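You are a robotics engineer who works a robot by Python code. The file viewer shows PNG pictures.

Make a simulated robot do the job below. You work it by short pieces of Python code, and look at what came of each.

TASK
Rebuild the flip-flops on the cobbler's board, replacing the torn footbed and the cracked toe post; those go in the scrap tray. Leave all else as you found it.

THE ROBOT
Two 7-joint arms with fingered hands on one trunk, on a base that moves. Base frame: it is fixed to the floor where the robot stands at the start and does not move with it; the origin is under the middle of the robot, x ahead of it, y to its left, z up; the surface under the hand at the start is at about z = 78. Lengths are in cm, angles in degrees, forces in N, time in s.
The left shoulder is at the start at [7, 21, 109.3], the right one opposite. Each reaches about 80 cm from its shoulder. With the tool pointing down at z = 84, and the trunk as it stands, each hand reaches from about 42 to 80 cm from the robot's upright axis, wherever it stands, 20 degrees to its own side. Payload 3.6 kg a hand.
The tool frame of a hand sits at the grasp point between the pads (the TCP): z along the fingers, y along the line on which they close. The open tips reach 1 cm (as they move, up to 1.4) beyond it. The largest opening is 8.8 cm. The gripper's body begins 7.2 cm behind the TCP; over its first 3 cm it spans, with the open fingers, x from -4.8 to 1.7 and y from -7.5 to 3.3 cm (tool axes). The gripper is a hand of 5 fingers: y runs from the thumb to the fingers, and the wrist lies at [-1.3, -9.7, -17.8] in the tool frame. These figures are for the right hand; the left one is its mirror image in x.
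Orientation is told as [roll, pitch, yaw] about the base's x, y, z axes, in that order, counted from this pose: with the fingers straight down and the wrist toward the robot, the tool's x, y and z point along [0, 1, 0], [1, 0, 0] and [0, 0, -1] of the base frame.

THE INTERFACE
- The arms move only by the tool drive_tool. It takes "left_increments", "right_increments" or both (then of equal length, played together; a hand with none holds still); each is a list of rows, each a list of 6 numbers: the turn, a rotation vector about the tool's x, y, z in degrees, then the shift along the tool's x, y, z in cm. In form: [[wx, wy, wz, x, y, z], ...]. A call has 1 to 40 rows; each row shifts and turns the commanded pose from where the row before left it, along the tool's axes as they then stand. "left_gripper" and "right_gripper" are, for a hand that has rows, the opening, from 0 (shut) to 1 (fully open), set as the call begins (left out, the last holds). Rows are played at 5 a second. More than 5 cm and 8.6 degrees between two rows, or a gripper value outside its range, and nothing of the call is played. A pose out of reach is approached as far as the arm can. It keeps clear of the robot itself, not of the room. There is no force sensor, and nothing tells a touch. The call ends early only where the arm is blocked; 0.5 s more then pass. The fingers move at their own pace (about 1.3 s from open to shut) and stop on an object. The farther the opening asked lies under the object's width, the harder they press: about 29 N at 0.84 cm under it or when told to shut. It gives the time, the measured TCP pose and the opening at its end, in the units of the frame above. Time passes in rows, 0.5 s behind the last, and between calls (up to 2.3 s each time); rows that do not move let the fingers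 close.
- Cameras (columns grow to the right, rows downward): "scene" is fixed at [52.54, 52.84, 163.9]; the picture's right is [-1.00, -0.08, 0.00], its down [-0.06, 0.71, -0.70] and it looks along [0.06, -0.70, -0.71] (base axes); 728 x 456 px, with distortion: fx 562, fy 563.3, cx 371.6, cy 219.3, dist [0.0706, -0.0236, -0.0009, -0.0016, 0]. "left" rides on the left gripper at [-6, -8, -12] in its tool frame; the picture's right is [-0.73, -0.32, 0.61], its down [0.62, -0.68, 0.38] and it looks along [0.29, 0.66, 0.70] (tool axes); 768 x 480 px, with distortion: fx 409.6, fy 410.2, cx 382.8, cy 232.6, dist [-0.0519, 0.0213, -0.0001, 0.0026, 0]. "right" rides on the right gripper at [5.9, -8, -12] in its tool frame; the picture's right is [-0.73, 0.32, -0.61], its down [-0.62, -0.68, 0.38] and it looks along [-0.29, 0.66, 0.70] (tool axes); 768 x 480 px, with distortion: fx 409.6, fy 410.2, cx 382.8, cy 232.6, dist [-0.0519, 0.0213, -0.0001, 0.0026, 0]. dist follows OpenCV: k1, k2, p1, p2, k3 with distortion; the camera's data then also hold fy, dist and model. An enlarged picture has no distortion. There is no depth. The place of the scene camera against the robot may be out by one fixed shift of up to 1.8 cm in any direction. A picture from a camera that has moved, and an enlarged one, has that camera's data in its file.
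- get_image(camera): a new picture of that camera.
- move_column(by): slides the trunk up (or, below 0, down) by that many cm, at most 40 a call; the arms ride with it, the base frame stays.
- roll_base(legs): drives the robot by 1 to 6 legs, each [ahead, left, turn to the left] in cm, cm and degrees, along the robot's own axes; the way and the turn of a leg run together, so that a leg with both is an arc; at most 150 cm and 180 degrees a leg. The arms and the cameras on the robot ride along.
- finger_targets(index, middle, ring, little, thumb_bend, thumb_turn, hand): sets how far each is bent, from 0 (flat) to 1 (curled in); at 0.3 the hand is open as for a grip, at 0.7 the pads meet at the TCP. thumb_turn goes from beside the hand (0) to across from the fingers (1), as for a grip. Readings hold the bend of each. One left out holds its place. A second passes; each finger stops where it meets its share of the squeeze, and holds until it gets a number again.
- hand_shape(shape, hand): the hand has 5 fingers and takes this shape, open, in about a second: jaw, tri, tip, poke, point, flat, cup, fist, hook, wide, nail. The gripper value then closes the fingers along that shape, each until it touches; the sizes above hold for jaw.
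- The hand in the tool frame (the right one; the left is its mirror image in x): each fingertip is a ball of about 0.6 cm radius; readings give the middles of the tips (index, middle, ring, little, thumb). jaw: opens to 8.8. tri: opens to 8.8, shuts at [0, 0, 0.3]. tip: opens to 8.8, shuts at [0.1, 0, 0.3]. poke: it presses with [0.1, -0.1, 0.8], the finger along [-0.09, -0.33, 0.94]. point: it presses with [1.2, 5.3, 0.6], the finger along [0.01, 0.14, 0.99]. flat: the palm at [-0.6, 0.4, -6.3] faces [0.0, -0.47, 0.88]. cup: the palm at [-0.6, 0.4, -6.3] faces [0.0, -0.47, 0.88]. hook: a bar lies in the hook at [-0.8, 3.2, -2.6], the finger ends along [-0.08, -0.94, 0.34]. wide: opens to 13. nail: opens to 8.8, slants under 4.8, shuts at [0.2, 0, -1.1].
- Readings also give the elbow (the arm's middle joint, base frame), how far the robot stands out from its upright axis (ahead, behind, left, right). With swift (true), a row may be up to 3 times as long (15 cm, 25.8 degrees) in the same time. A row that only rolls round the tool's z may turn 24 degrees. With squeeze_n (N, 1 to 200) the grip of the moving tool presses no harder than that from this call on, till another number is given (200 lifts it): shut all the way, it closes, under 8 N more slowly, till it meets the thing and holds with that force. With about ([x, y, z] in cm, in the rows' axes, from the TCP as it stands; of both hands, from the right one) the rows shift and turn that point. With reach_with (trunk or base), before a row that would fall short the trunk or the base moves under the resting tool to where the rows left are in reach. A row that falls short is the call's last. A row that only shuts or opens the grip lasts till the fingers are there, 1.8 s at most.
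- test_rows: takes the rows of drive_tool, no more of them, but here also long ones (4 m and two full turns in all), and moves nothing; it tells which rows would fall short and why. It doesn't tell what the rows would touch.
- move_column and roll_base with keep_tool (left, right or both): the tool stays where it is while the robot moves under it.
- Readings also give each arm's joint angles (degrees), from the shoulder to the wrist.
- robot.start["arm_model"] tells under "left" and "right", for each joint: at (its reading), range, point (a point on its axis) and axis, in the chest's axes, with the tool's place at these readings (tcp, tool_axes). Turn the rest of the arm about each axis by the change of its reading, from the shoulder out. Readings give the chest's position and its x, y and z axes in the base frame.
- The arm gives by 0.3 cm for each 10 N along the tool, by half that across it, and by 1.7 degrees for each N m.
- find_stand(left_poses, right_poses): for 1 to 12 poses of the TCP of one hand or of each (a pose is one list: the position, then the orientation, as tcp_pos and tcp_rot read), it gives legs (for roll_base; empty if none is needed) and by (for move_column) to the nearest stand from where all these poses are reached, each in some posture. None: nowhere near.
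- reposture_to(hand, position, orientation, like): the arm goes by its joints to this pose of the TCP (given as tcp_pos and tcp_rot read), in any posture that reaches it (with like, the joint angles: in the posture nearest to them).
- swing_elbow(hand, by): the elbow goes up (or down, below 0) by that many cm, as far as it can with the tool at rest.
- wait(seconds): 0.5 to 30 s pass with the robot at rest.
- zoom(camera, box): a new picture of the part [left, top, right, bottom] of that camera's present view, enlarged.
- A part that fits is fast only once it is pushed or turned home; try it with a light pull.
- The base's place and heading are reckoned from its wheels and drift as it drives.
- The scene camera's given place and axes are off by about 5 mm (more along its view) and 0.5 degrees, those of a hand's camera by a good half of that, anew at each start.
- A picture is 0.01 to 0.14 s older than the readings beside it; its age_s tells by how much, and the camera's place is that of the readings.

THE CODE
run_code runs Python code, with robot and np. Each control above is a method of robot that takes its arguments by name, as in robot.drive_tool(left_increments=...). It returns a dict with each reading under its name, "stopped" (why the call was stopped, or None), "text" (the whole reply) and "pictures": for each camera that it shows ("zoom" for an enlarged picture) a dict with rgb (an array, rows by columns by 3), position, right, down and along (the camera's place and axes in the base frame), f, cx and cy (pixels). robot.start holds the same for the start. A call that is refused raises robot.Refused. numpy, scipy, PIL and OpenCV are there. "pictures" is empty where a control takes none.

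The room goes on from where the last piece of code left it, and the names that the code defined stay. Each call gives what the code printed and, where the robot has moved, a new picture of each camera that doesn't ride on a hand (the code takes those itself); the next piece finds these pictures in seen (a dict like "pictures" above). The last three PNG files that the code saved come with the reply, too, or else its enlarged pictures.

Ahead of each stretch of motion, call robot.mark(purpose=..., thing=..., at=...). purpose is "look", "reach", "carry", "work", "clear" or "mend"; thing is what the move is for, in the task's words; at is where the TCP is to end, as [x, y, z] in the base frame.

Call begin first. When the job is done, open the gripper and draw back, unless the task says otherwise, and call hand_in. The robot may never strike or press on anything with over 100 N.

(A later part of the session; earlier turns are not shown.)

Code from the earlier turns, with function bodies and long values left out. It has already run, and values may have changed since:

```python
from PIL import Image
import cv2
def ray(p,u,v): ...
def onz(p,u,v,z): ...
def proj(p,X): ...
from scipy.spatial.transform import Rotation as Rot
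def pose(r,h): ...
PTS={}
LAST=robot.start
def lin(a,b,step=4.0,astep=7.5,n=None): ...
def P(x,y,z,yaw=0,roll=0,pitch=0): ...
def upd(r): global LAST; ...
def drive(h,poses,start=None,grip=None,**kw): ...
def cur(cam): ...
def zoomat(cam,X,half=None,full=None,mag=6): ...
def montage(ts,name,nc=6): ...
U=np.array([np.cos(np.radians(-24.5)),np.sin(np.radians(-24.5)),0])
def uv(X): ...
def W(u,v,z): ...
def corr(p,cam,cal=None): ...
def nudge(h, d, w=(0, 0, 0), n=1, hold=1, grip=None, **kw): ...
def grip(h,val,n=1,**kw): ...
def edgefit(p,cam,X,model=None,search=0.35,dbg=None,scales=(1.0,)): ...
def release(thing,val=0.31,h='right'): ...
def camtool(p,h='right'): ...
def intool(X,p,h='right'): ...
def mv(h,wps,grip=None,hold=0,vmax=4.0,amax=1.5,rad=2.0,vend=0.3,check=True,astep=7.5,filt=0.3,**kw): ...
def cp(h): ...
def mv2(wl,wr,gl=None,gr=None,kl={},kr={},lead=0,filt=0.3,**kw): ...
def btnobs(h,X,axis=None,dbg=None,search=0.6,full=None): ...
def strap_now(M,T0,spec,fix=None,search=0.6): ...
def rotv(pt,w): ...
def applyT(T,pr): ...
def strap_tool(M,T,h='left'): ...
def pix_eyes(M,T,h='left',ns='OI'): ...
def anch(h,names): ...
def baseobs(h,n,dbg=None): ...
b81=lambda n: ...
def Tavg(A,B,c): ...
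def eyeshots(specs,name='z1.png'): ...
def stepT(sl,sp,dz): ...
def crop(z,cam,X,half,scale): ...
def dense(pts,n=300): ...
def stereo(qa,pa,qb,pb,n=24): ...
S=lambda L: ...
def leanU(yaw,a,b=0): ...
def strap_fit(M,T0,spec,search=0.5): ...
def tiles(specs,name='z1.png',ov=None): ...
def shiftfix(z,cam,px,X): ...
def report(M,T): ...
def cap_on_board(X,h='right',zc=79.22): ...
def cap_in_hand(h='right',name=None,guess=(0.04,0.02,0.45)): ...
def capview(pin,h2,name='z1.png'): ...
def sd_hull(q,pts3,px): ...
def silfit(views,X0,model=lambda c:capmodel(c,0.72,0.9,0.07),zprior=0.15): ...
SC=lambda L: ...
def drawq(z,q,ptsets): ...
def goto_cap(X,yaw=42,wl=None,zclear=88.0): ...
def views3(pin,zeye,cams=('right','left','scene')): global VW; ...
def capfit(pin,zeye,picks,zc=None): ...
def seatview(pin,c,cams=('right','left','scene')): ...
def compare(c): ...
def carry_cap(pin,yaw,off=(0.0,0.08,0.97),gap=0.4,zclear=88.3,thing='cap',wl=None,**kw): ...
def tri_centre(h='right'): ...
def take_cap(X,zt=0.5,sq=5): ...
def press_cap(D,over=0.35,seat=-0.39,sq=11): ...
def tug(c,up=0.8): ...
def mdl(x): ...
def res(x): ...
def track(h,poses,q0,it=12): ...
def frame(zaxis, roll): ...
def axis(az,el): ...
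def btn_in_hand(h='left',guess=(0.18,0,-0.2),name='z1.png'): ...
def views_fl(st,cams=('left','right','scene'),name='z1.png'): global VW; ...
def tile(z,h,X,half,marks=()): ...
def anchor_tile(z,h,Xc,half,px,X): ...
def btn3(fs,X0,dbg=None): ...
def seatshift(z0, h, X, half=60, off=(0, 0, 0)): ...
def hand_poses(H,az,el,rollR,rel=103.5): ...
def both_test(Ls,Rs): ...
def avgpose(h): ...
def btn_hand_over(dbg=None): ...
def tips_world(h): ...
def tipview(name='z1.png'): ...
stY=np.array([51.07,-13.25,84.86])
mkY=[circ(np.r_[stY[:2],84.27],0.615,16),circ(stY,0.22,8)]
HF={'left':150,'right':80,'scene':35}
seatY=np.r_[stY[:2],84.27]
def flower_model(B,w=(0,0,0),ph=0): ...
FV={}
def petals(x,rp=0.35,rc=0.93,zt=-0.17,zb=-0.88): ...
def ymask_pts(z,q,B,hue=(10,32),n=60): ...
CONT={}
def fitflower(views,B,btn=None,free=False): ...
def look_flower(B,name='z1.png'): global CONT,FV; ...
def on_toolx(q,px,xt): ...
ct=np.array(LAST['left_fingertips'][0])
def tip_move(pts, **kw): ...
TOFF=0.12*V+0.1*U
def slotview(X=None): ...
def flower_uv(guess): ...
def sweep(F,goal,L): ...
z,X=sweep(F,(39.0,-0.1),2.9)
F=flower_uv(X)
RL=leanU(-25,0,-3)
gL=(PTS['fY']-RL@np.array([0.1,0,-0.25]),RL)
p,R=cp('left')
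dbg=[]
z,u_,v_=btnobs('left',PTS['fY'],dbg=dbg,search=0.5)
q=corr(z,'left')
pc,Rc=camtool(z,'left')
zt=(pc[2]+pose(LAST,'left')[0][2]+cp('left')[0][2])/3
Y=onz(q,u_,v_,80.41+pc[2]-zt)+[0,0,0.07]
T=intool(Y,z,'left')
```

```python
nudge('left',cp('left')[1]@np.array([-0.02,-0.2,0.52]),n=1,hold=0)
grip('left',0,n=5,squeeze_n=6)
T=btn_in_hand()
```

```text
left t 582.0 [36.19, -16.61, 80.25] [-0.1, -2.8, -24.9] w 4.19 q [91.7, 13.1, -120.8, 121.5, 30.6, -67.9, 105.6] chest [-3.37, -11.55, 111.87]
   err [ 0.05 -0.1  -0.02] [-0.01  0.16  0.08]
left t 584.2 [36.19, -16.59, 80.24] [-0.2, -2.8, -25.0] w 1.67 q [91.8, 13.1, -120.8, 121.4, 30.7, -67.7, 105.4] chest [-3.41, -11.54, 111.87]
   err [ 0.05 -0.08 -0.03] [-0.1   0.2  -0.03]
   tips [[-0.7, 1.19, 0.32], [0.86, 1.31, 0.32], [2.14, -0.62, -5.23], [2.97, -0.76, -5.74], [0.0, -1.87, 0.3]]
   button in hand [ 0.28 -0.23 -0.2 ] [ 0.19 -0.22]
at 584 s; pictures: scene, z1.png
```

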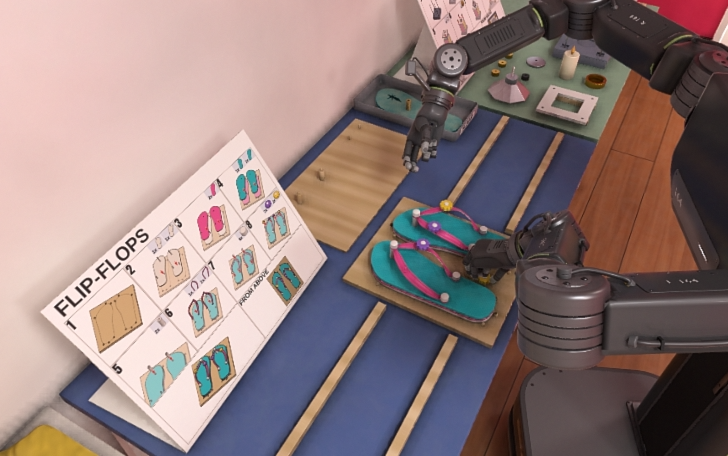

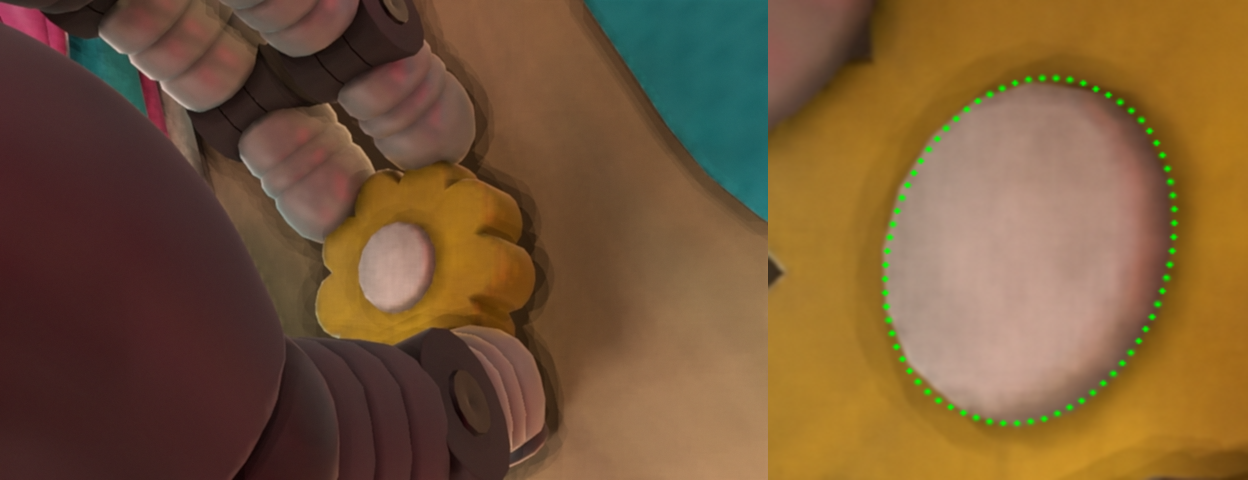

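```python
p,R=cp('left'); offY=np.array([0.16,-0.23,-0.2]); g=(stY+[0,0,1.3+1.18]-RL@offY,RL)
robot.mark(purpose='carry',thing='yellow flower',at=list(g[0]-[0,0,1.9]))
mv('left',[(p+[0,0,4.0],R),(np.r_[p[:2]+0.45*(g[0][:2]-p[:2]),88.0],RL),(g[0]+[0,0,1.2],RL),g],rad=1.8,amax=0.9,vend=0.15,filt=0)
print(LAST['left_fingertips']); T=btn_in_hand(name='z2.png')
ZY={h:zoomat(h,stY) for h in ('left','right','scene')}
montage([tile(ZY[h],h,stY-[0,0,0.4],HF[h],mkY)[0] for h in ZY],'z1.png',3)
```

```text
left t 586.9 [51.14, -13.5, 87.18] [0.2, -3.3, -25.0] w 1.55 q [101.4, 19.5, -117.6, 100.4, 52.7, -46.8, 77.7] chest [-3.34, -11.53, 111.88]
   err [-0.08 -0.    0.03] [ 0.03 -0.35  0.01]
[[-0.72, 1.11, 0.3], [0.7, 1.35, 0.33], [2.07, -0.45, -5.33], [3.02, -0.56, -5.74], [0.0, -1.87, 0.3]]
   button in hand [ 0.28 -0.29 -0.2 ] [ 0.24 -0.24]
at 587 s; pictures: scene, z2.png, z1.png
```

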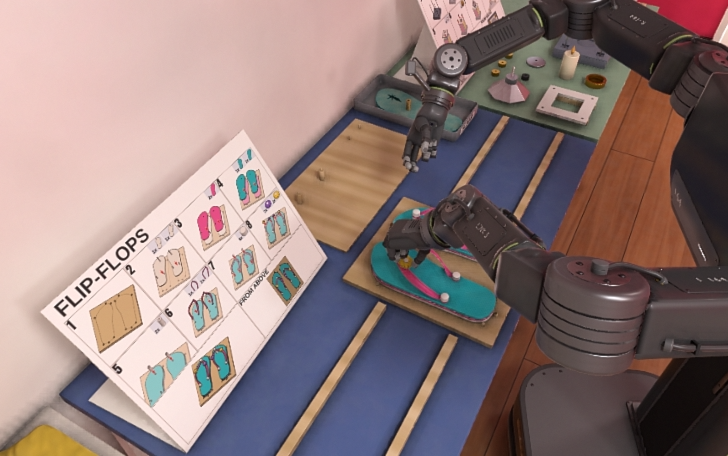

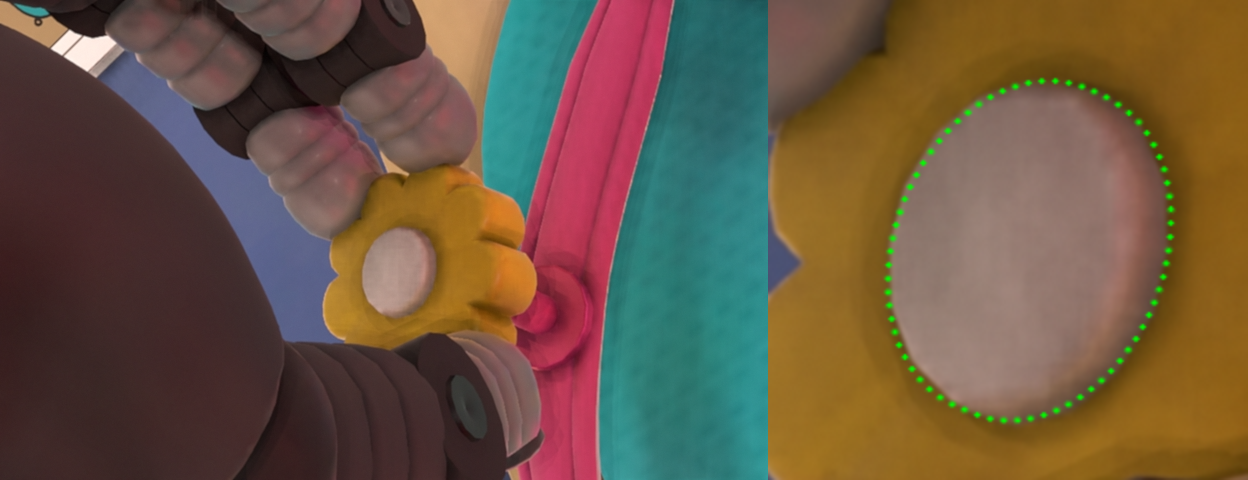

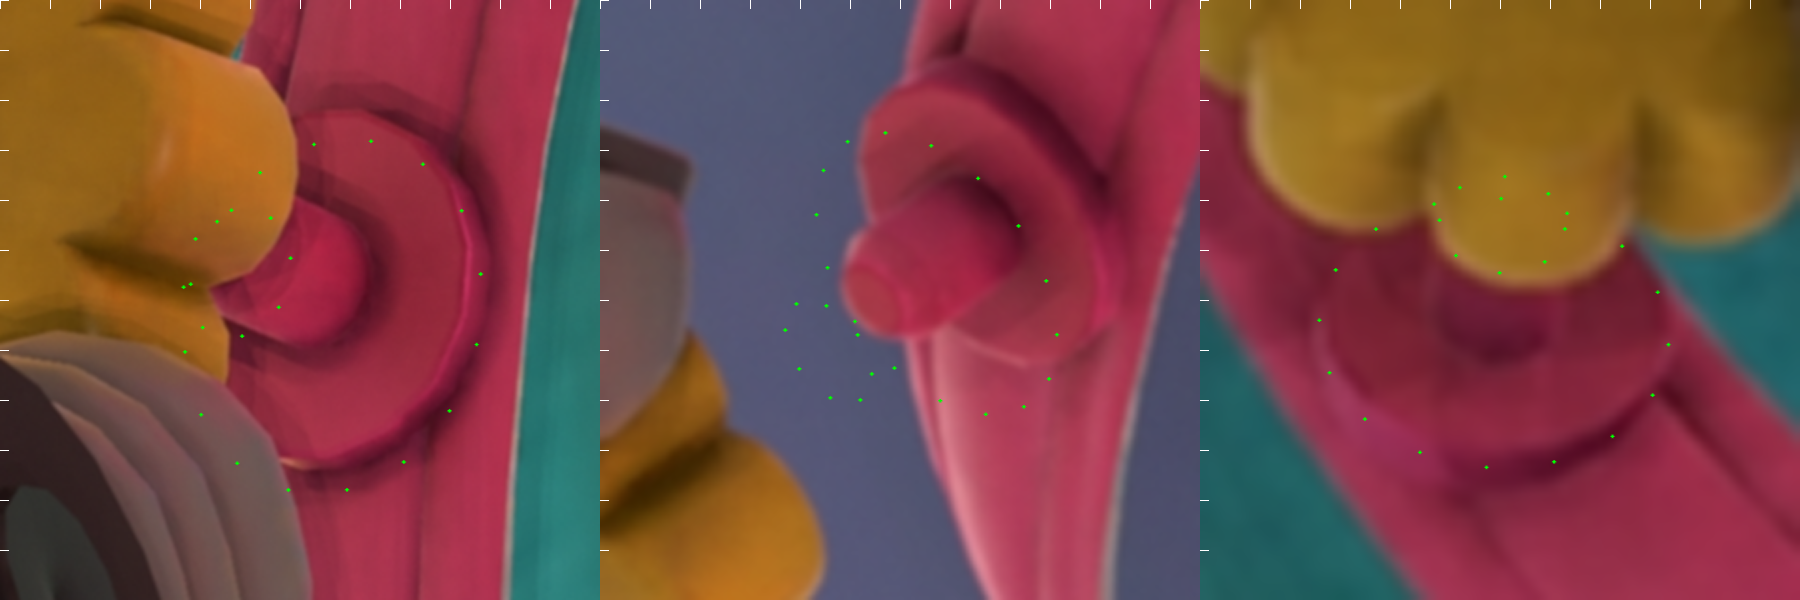

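```python
fY={h:anchor_tile(ZY[h],h,stY-[0,0,0.4],HF[h],px,seatY) for h,px in (('left',(317,287)),('right',(378,225)),('scene',(297,320)))}
PB={}
for h in ('left','right'):
    z,u_,v_=btnobs(h,PTS['Lp'],search=0.7); PB[h]=onz(fY[h](z),u_,v_,85.38); print(h,PB[h])
def reanchor():
    for h in ('left','right'):
        z,u_,v_=btnobs(h,PB[h]+[0,0,0.07],search=0.6); fY[h]=shiftfix(z,h,(u_,v_),PB[h])
def btnY(guess,dbg=None):
    reanchor(); B=btn3({h:fY[h] for h in ('left','right')},guess,dbg); print('button - stud tip',B-stY); return B
dbg=[]; B=btnY(stY+[0,0,2.45],dbg); montage(dbg,'z2.png',2)
look_flower(B+[0,0,0.3])
```

```text
shift left [-0.07  0.05 -0.04]
   shift right [-0.06  0.13  0.19]
   shift scene [ 0.01  0.03 -0.03]
left [ 48.01 -19.06  85.38]
right [ 48.01 -19.06  85.38]
   shift left [-0.07  0.05 -0.05]
   shift right [-0.07  0.14  0.18]
   res left [0. 0. 0.]
   res right [-0. -0. -0.]
button - stud tip [-0.04  0.17  2.29]
at 587 s; pictures: z2.png, z1.png
```

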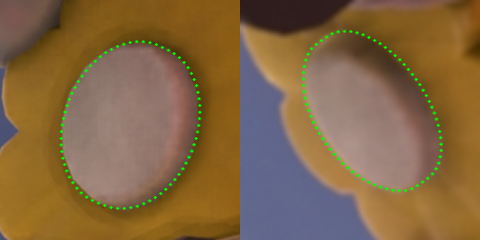

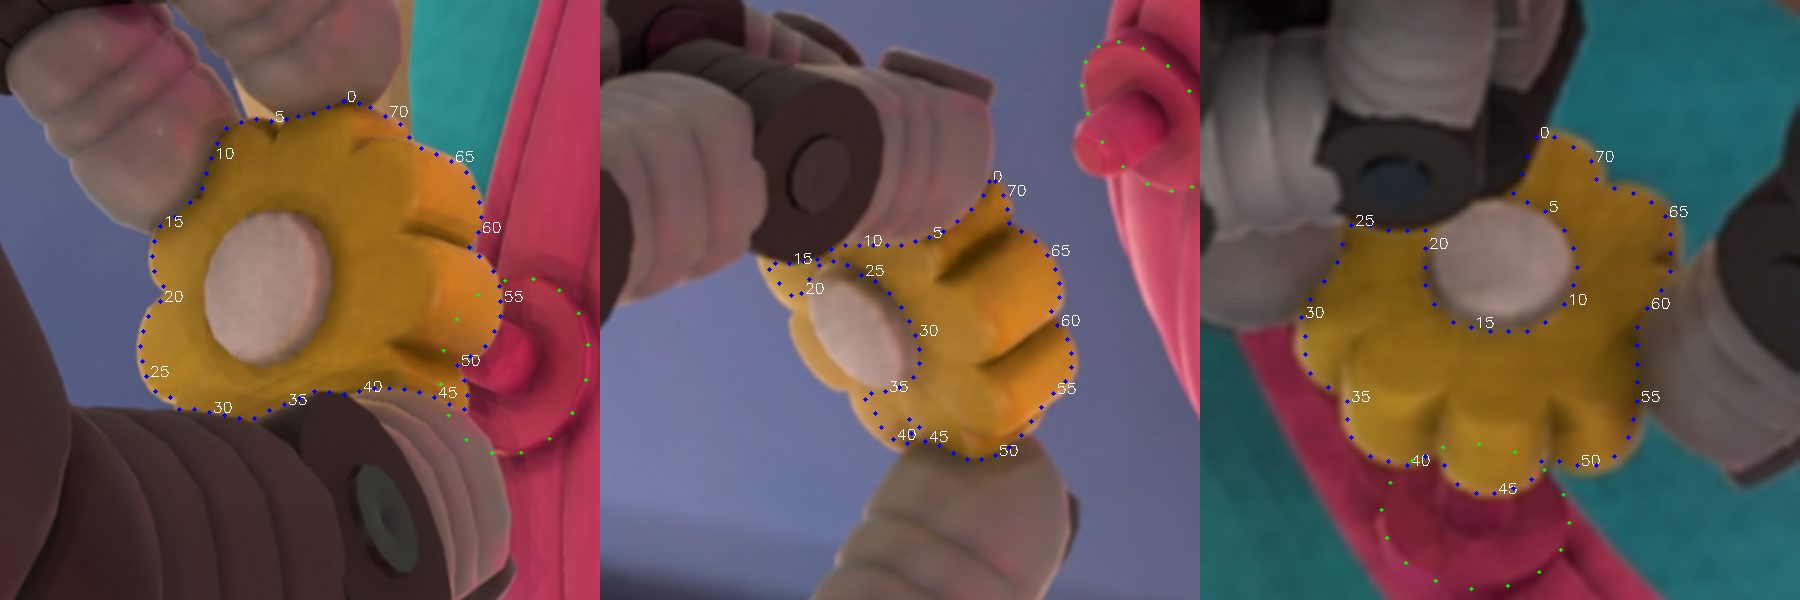

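```python
sel={'left':list(range(16,28))+list(range(48,72)),'right':list(range(53,71)),'scene':list(range(31,55))+list(range(65,73))}
man={'right':[(158,262),(166,290),(191,318),(196,346),(216,375),(238,387),(255,415),(276,442),(300,453)]}
btn=[]
for h in ('left','right','scene'):
    z,u_,v_=btnobs(h,B,search=0.3); btn.append((fY[h](z),np.array([u_,v_])))
views=[]
for h in FV:
    z,q,c,k=FV[h]; C=CONT[h][[i for i in sel[h] if i<len(CONT[h])]]
    if h in man: C=np.vstack([C,c+(np.array(man[h],float)-299.5)/k])
    views.append((q,C))
x=fitflower(views,B,btn,free=True); Rm=Rot.from_rotvec([x[3],x[4],0]).as_matrix(); hub=x[:3]-1.18*Rm[:,2]; print('button',x[:3]-stY,'hub bottom - stud tip',hub-stY)
ims=[]
for h,(z,q,c,k) in FV.items():
    half=int(300/k); t=cv2.resize(cv2.getRectSubPix(np.ascontiguousarray(z['rgb']),(2*half,2*half),(float(c[0]),float(c[1]))),(600,600),interpolation=cv2.INTER_CUBIC)
    m=np.zeros((600,600),np.uint8)
    for M in petals(x,*x[6:]): cv2.fillConvexPoly(m,cv2.convexHull(((proj(q,M)-c)*k+299.5).astype(np.int32)),1)
    cv2.drawContours(t,cv2.findContours(m,cv2.RETR_EXTERNAL,cv2.CHAIN_APPROX_NONE)[0],-1,(0,0,255),1); ims.append(t)
montage(ims,'z1.png',3)
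```

```text
rms 0.017 tilt [-2.49  0.29] shape [ 0.36  0.92 -0.24]
button [-0.03  0.17  2.27] hub bottom - stud tip [-0.03  0.12  1.09]
at 587 s; pictures: z1.png
```

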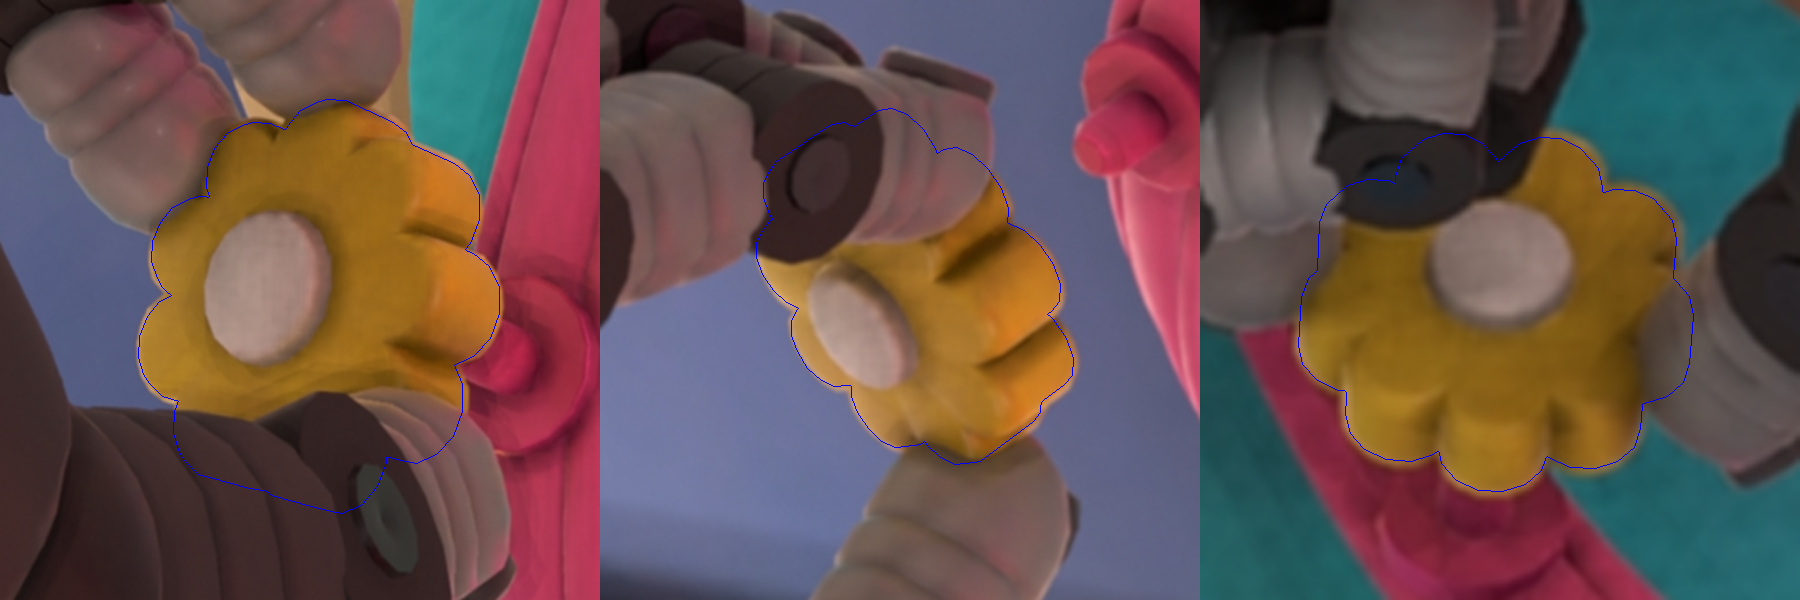

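```python
p,R=cp('left'); Rc_=Rot.from_rotvec([np.radians(2.0),0,0]).as_matrix(); g=(stY+[0,0,0.13]+Rc_@(p-hub),Rc_@R)
drive('left',lin((p,R),g,n=3),start=(p,R))
B=btnY(stY+[0,0,1.31]); e=B-stY
robot.mark(purpose='work',thing='yellow flower',at=list(cp('left')[0]-[0,0,0.7]))
if np.abs(e[:2]).max()>0.06:
    nudge('left',[-e[0],-e[1],0],n=1,hold=0); B=btnY(stY+[0,0,1.31]); e=B-stY
if np.abs(e[:2]).max()<=0.06:
    nudge('left',[-e[0]/2,-e[1]/2,0.85-e[2]],n=2,hold=0); B=btnY(stY+[0,0,0.87]); print(LAST['left_fingertips'])
views_fl(stY)
```

```text
left t 587.9 [51.27, -13.62, 86.27] [1.5, -2.2, -25.1] w 1.55 q [100.7, 17.9, -118.1, 98.8, 53.2, -47.5, 76.9] chest [-3.33, -11.54, 111.88]
   err [0.02 0.04 0.09] [-0.33  0.1  -0.03]
   shift left [ 0.01  0.08 -0.01]
   shift right [-0.06  0.14  0.19]
   res left [-0.02 -0.01 -0.02]
   res right [0.02 0.01 0.02]
button - stud tip [0.13 0.08 1.4 ]
left t 588.4 [51.04, -13.67, 86.29] [1.5, -2.2, -25.0] w 1.56 q [100.5, 17.8, -118.1, 98.9, 52.9, -47.7, 77.2] chest [-3.34, -11.54, 111.88]
   err [-0.09  0.06  0.11] [-0.33  0.1   0.07]
   shift left [-0.07  0.17 -0.08]
   shift right [-0.06  0.14  0.19]
   res left [-0. -0. -0.]
   res right [0. 0. 0.]
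button - stud tip [ 0.02 -0.1   1.32]
at 588 s; pictures: scene, z1.png
```

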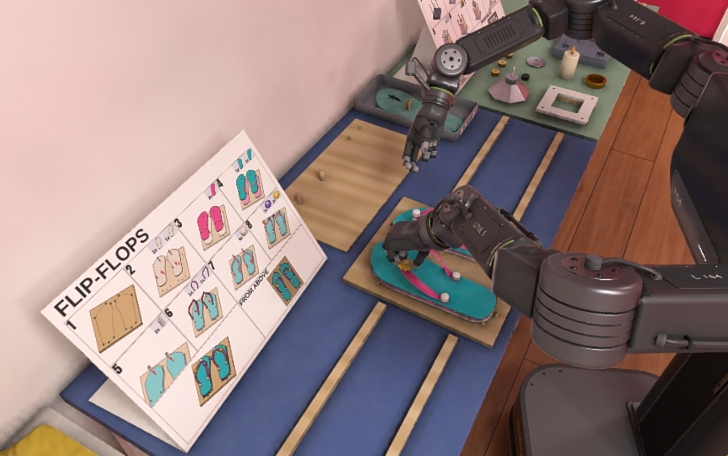

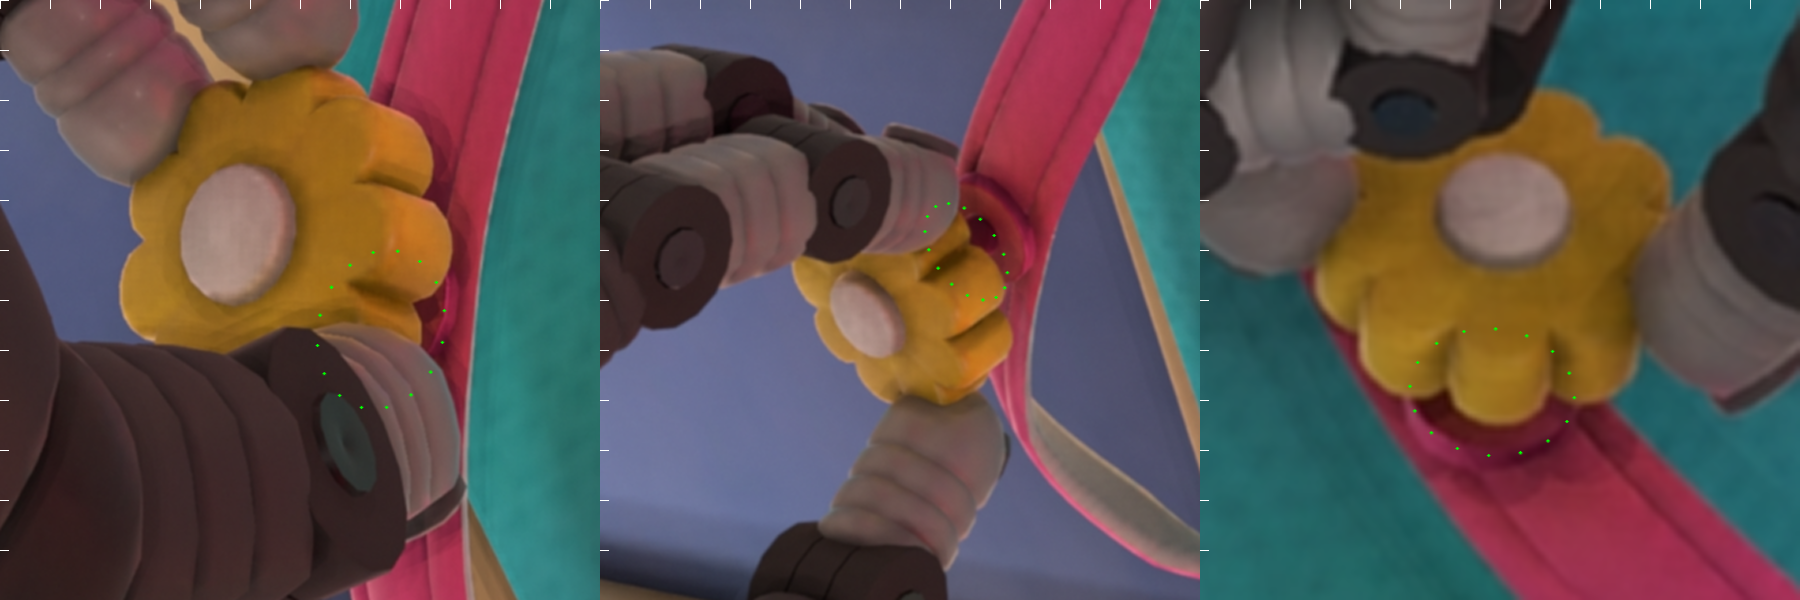

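```python
reanchor(); dbg=[]
B3=btn3(fY,stY+[0,0,1.32],dbg); print('all',B3-stY)
B2=btn3({h:fY[h] for h in ('right','scene')},stY+[0,0,1.32]); print('right+scene',B2-stY)
montage(dbg,'z1.png',3)
```

```text
shift left [-0.07  0.17 -0.08]
   shift right [-0.06  0.14  0.19]
   res left [-0.  0. -0.]
   res right [ 0. -0. -0.]
   res scene [-0. -0.  0.]
all [ 0.02 -0.1   1.32]
   res right [ 0.  0. -0.]
   res scene [-0. -0.  0.]
right+scene [ 0.02 -0.09  1.32]
at 588 s; pictures: z1.png
```

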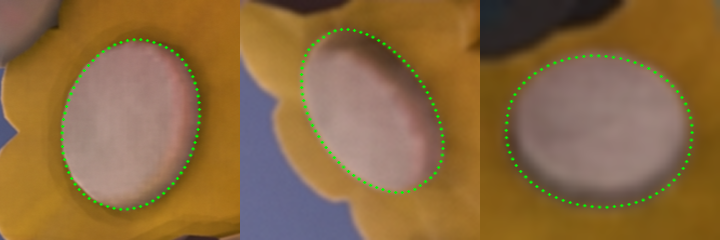

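```python
def btnRS(guess):
    z,u_,v_=btnobs('right',PB['right']+[0,0,0.07],search=0.6); fY['right']=shiftfix(z,'right',(u_,v_),PB['right'])
    B=btn3({h:fY[h] for h in ('right','scene')},guess); print('button - stud tip',B-stY); return B
nudge('left',[-0.02,0.1,-0.08],n=1,hold=0); B=btnRS(stY+[0,0,1.25]); e=B-stY
if np.abs(e[:2]).max()<=0.06:
    nudge('left',[-e[0]/2,-e[1]/2,0.84-e[2]],n=2,hold=0); B=btnRS(stY+[0,0,0.86]); print(LAST['left_fingertips'])
views_fl(stY)
```

```text
left t 588.9 [51.18, -13.75, 86.18] [1.5, -2.2, -25.0] w 1.56 q [100.6, 17.9, -118.1, 99.0, 52.9, -47.7, 77.1] chest [-3.34, -11.53, 111.88]
   err [ 0.07 -0.12  0.08] [-0.33  0.1   0.07]
   shift right [-0.06  0.14  0.19]
   res right [ 0.  0. -0.]
   res scene [-0. -0.  0.]
button - stud tip [ 0.   -0.    1.34]
left t 589.7 [51.16, -13.44, 85.51] [1.5, -2.2, -25.0] w 1.56 q [99.7, 18.0, -118.3, 98.8, 51.8, -47.5, 77.5] chest [-3.33, -11.53, 111.88]
   err [ 0.06  0.19 -0.09] [-0.33  0.1   0.07]
   shift right [-0.11  0.11  0.16]
   res right [ 0.02  0.   -0.  ]
   res scene [-0.02 -0.    0.  ]
button - stud tip [-0.03  0.09  0.69]
[[-0.72, 1.11, 0.3], [0.7, 1.35, 0.33], [2.07, -0.45, -5.33], [3.02, -0.56, -5.74], [0.0, -1.87, 0.3]]
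at 590 s; pictures: scene, z1.png
```

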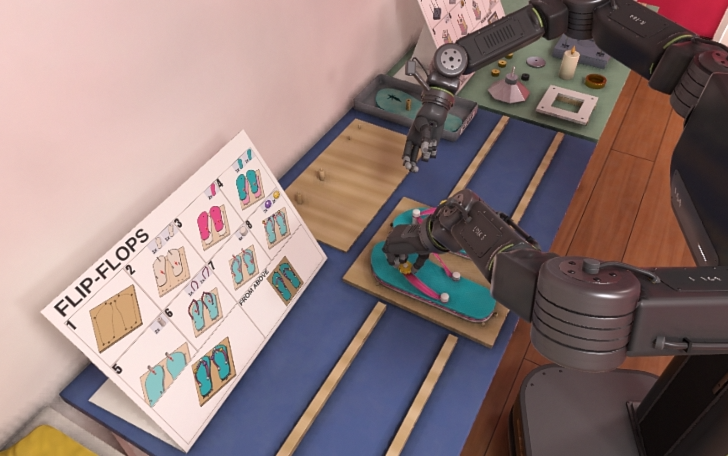

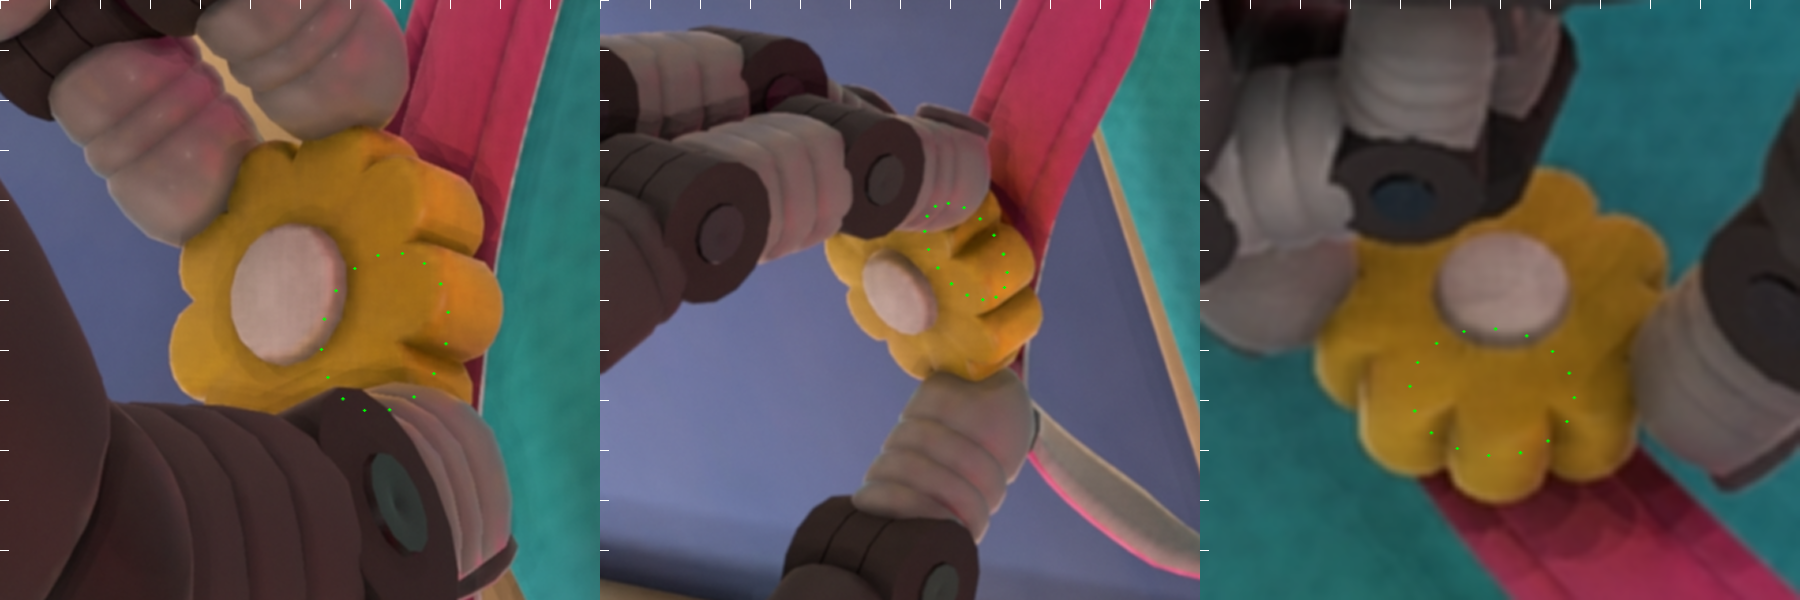

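```python
nudge('left',[0.01,-0.06,-0.42],n=3,hold=0,squeeze_n=9); print(LAST['left_fingertips'])
Bp=btnRS(stY+[0,0,0.6]); views_fl(stY,name='z2.png')
nudge('left',[0,0,0.62],n=4,hold=0,squeeze_n=4); print(LAST['left_fingertips'])
Bt=btnRS(stY+[0,0,0.66]); views_fl(stY)
```

```text
left t 590.8 [51.18, -13.64, 85.3] [1.6, -2.2, -25.1] w 1.47 q [99.6, 17.3, -119.2, 98.2, 51.4, -46.8, 78.4] chest [-3.38, -11.67, 112.29]
   err [0.07 0.05 0.12] [-0.24  0.06 -0.03]
[[-0.69, 1.14, 0.42], [0.77, 1.18, 0.25], [2.09, -0.36, -5.49], [3.12, -0.42, -5.95], [-0.03, -1.76, 0.28]]
   shift right [-0.09  0.12  0.16]
   res right [ 0.01  0.   -0.  ]
   res scene [-0.01 -0.    0.  ]
button - stud tip [ 0.01 -0.    0.54]
left t 592.0 [51.12, -13.72, 85.6] [1.6, -2.2, -25.0] w 1.53 q [99.9, 17.2, -118.9, 98.4, 51.9, -47.1, 78.2] chest [-3.39, -11.53, 112.31]
   err [ 0.01 -0.03 -0.2 ] [-0.24  0.06  0.07]
[[-0.73, 1.02, 0.34], [0.77, 1.18, 0.25], [2.09, -0.36, -5.49], [3.11, -0.51, -5.78], [-0.02, -1.91, 0.28]]
   shift right [-0.04  0.14  0.18]
   res right [-0.01 -0.    0.  ]
   res scene [ 0.01  0.   -0.  ]
button - stud tip [-0.01 -0.03  0.65]
at 592 s; pictures: scene, z2.png, z1.png
```

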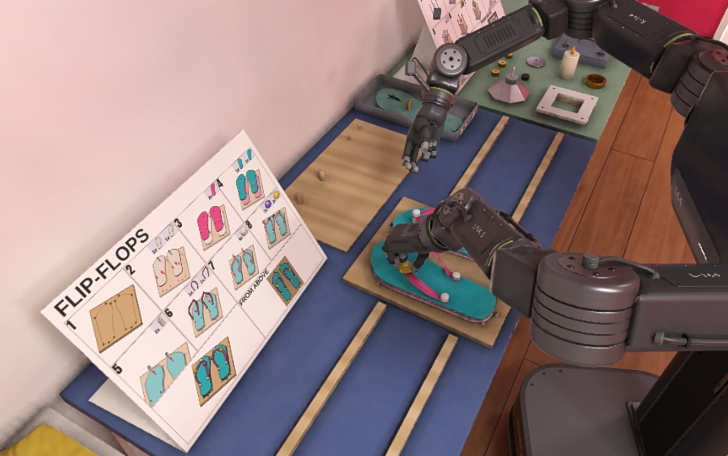

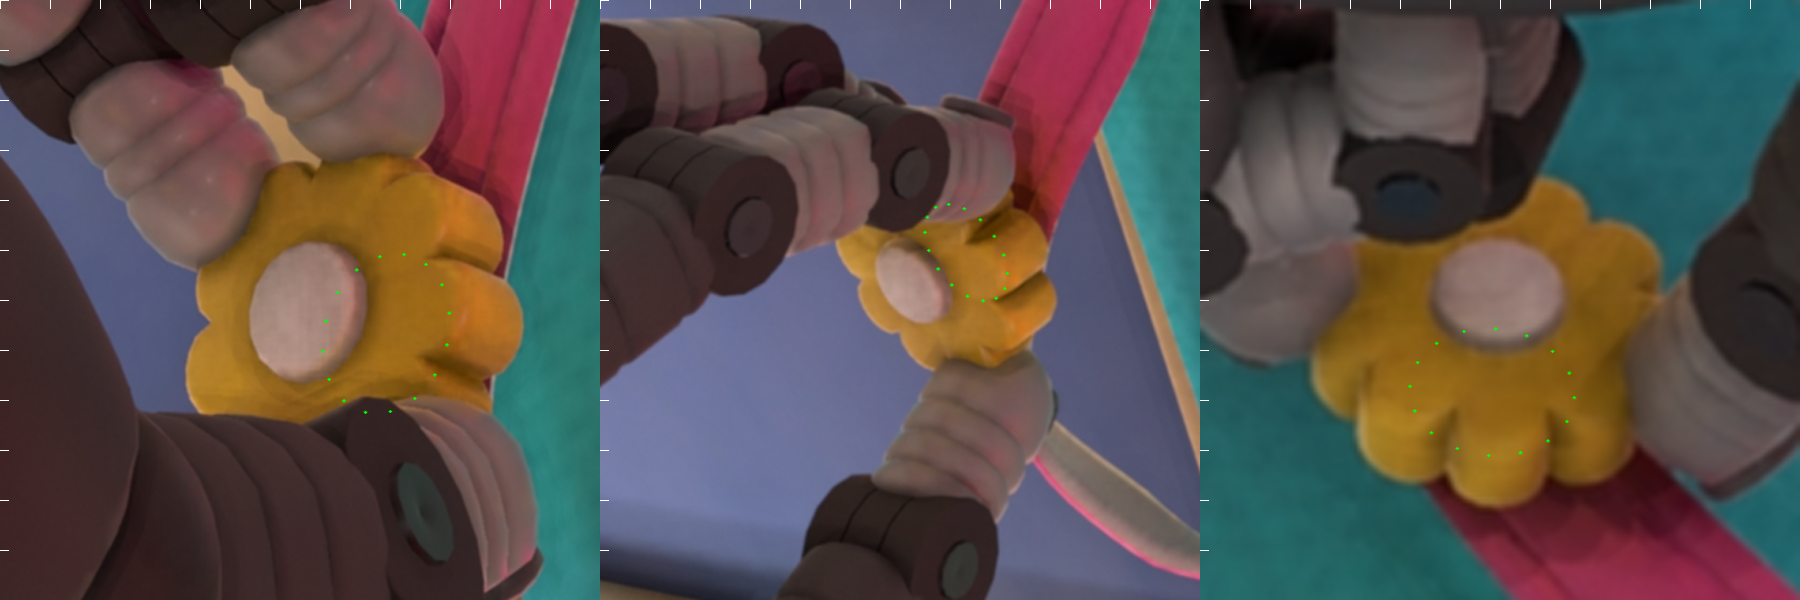

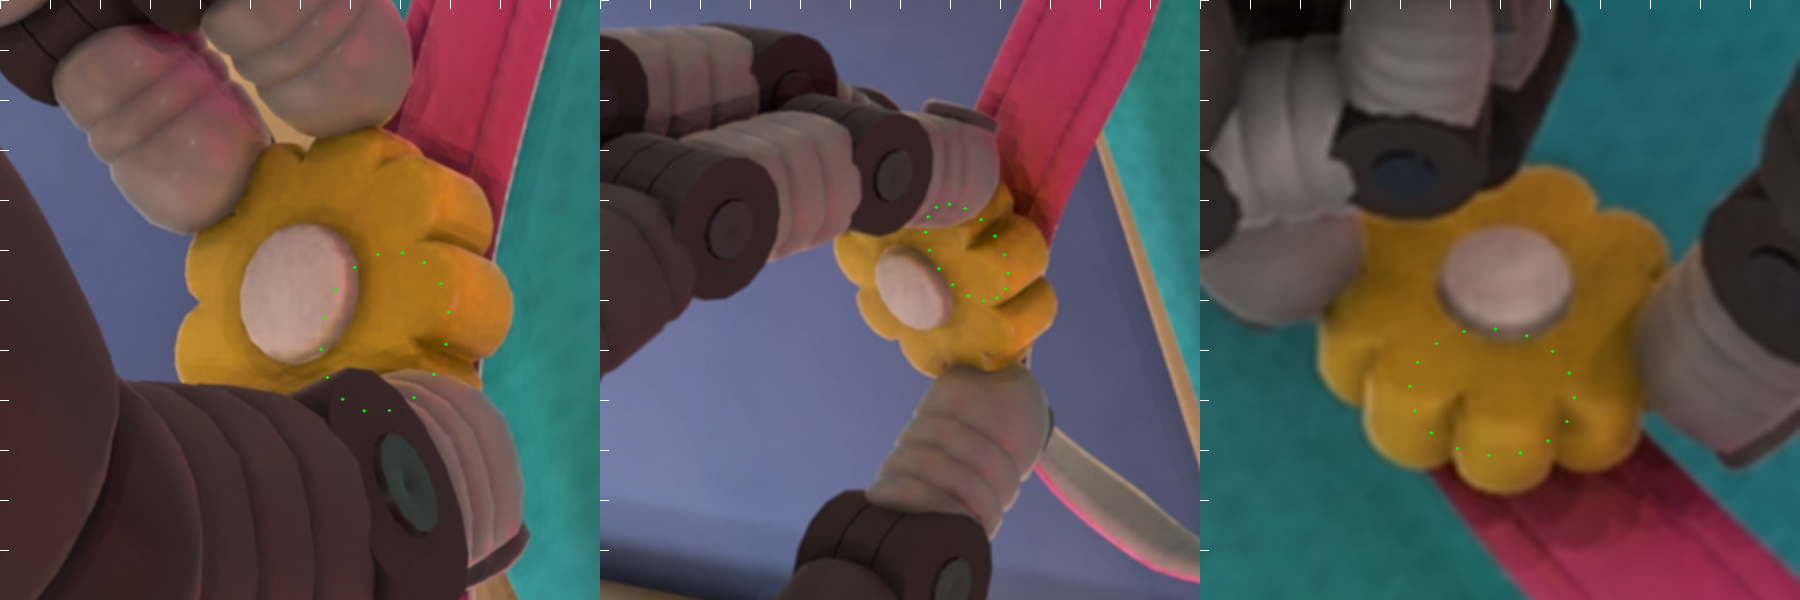

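```python
release('yellow flower',0.47,h='left')
pl,Rl=cp('left'); pr,Rr=cp('right'); gl=P(40,3,96,-50); gr=(pr+[-4,-7,4],Rr)
robot.mark(purpose='clear',thing='flip-flops',at=list(gl[0]))
mv2([(pl+[0,0,4.5],Rl),gl],[gr],kl=dict(amax=1.0,rad=1.8),kr=dict(amax=0.8),filt=0,gl=0.75,gr=1.0,squeeze_n=200)
zS=zoomat('scene',W(48,0,82),mag=3.2); Image.fromarray(cv2.resize(zS['rgb'],None,fx=2,fy=2,interpolation=cv2.INTER_CUBIC)).save('z1.png')
Image.fromarray(np.hstack([cur('left')['rgb'],cur('right')['rgb']])).save('z2.png')
```

```text
left t 593.8 [51.11, -13.88, 85.71] [1.7, -2.3, -25.1] w 4.12 q [100.0, 17.3, -118.8, 98.4, 51.9, -47.1, 78.2] chest [-3.42, -11.57, 112.32]
   err [-0.   -0.19 -0.09] [-0.19 -0.07 -0.02]
   tips [[-0.67, 2.56, 0.26], [0.67, 2.76, 0.3], [2.11, -0.51, -4.63], [3.13, -0.72, -5.28], [0.05, -2.8, 0.31]]
left t 596.5 [40.1, 3.05, 95.9] [0.2, 0.1, -50.0] w 6.75 q [121.6, 60.4, -122.6, 128.2, 87.9, -41.6, 18.3] chest [-3.46, -11.54, 112.11]
   err [ 0.1   0.05 -0.1 ] [ 0.11 -0.07 -0.05] [ 0.21 -0.09 -0.  ]
right t 596.5 [45.99, -38.96, 98.8] [77.3, 67.3, -11.7] w 8.12 q [101.1, 77.8, -108.5, 95.8, 140.8, -58.4, 77.7] chest [-3.46, -11.54, 112.11]
   err [-0.01  0.04 -0.2 ] [ 0.1   0.11 -0.13] [ 0.13 -0.2   0.06]
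at 597 s; pictures: scene, z1.png, z2.png
```

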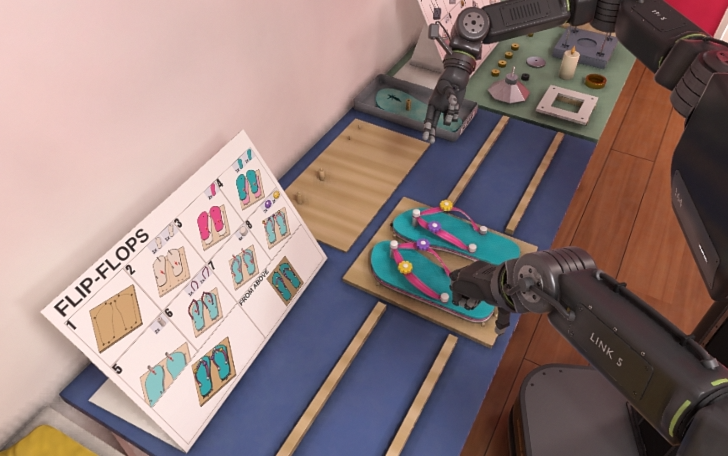

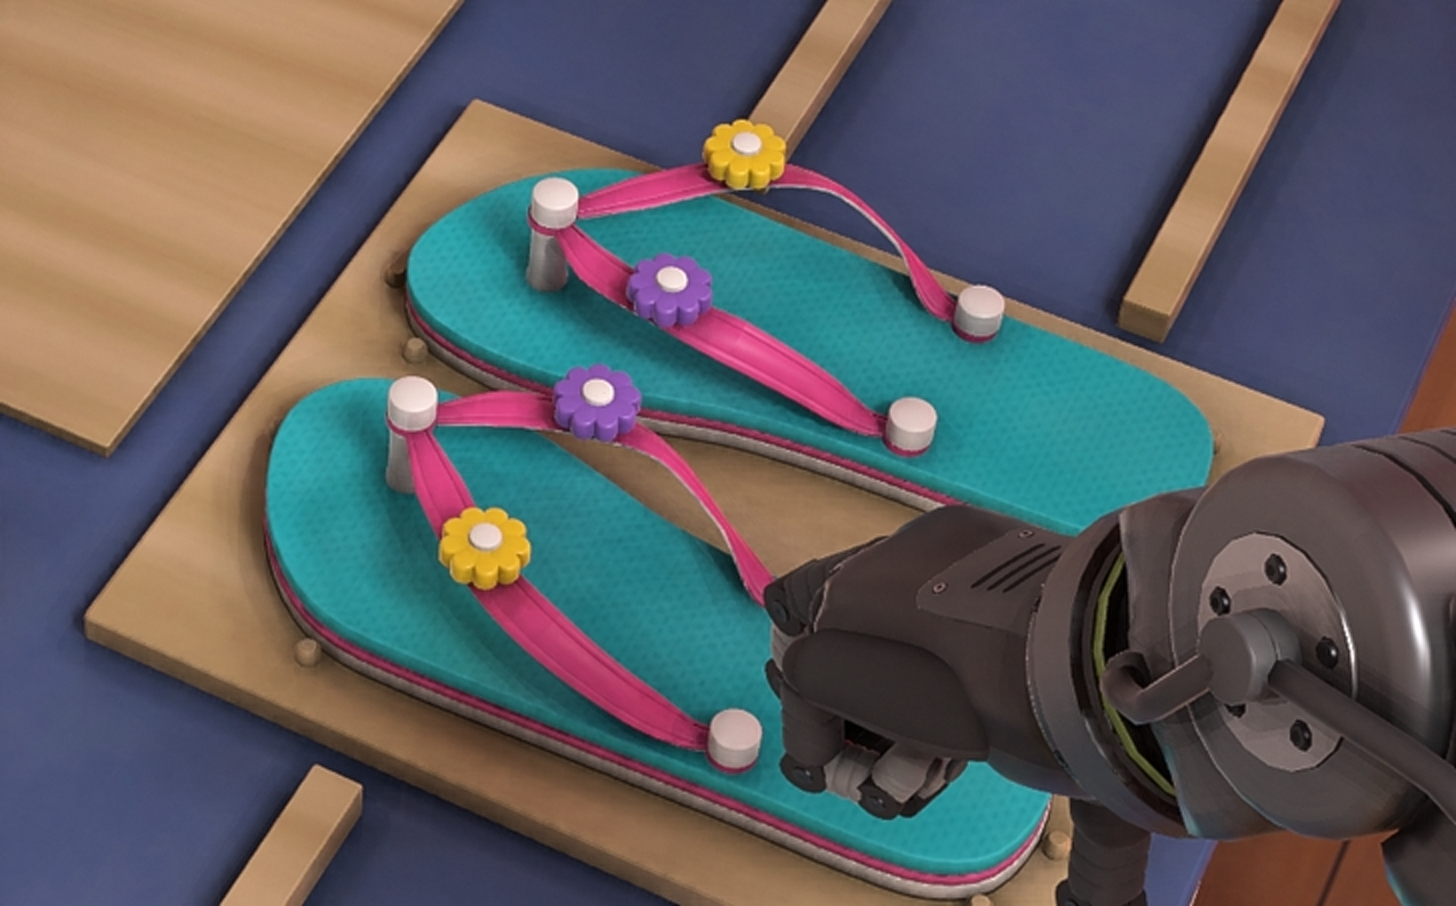

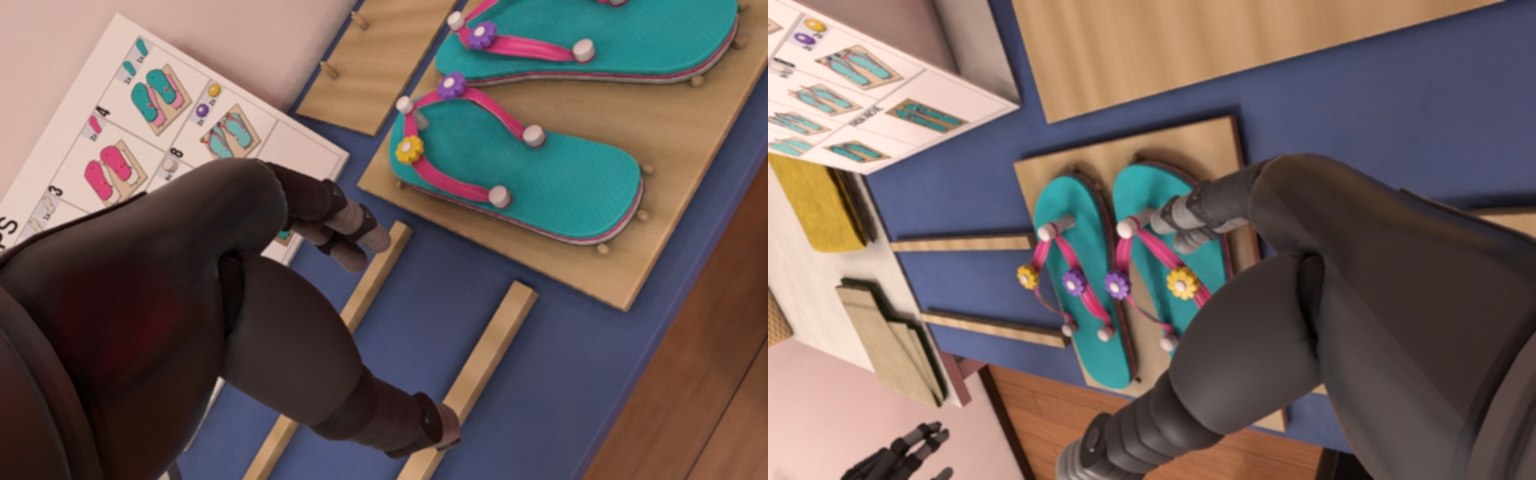

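```python
ims=[]
for k in ('cLT','cRT','cLI','cLO','cRI','cRO'):
    h='left' if k=='cLI' else 'scene'
    z=zoomat(h,PTS[k]); e=edgefit(z,h,PTS[k],search=0.5); print(k,h,onz(corr(z,h),e[0],e[1],PTS[k][2])-PTS[k],np.round(e[2:],2))
    ims.append(cv2.resize(crop(z,h,PTS[k]-[0,0,0.3],55 if h=='scene' else 120,1),(300,300),interpolation=cv2.INTER_CUBIC))
for k in ('Ly','Lp','Rp','Ry'):
    rays={}
    A=np.zeros((3,3)); b=np.zeros(3)
    for h in ('right','scene'):
        z,u_,v_=btnobs(h,PTS[k],search=0.6); o_,d_=ray(corr(z,h),u_,v_); d_=d_/np.linalg.norm(d_); M=np.eye(3)-np.outer(d_,d_); A+=M; b+=M@o_
        if h=='scene': ims.append(cv2.resize(crop(z,h,PTS[k]-[0,0,0.6],65,1),(300,300),interpolation=cv2.INTER_CUBIC))
    print(k,np.linalg.solve(A,b)+[0,0,0.07]-PTS[k])
montage(ims,'z1.png',5)
s0=robot.start['pictures']['scene']['rgb']; s1=cur('scene')['rgb']; Image.fromarray(np.hstack([s0,s1])).save('z2.png')
zt=zoomat('scene',W(75,-44,79),mag=4); Image.fromarray(cv2.resize(zt['rgb'],None,fx=1.5,fy=1.5,interpolation=cv2.INTER_CUBIC)).save('z3.png')
```

```text
cLT scene [-0.01 -0.02  0.  ] [0.99 0.85]
cRT scene [ 0.02 -0.07  0.  ] [0.99 0.85]
cLI left [ 0.08 -0.15  0.  ] [1.   0.81]
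cLO scene [-0.   -0.03  0.  ] [0.99 0.84]
cRI scene [ 0.01 -0.01  0.  ] [0.99 0.84]
cRO scene [ 0.02 -0.02  0.  ] [0.99 0.83]
Ly [ 0.07 -0.14 -0.02]
Lp [ 0.06 -0.16 -0.  ]
Rp [ 0.1  -0.15  0.  ]
Ry [ 0.11 -0.14 -0.01]
at 602 s; pictures: z1.png, z2.png, z3.png
```

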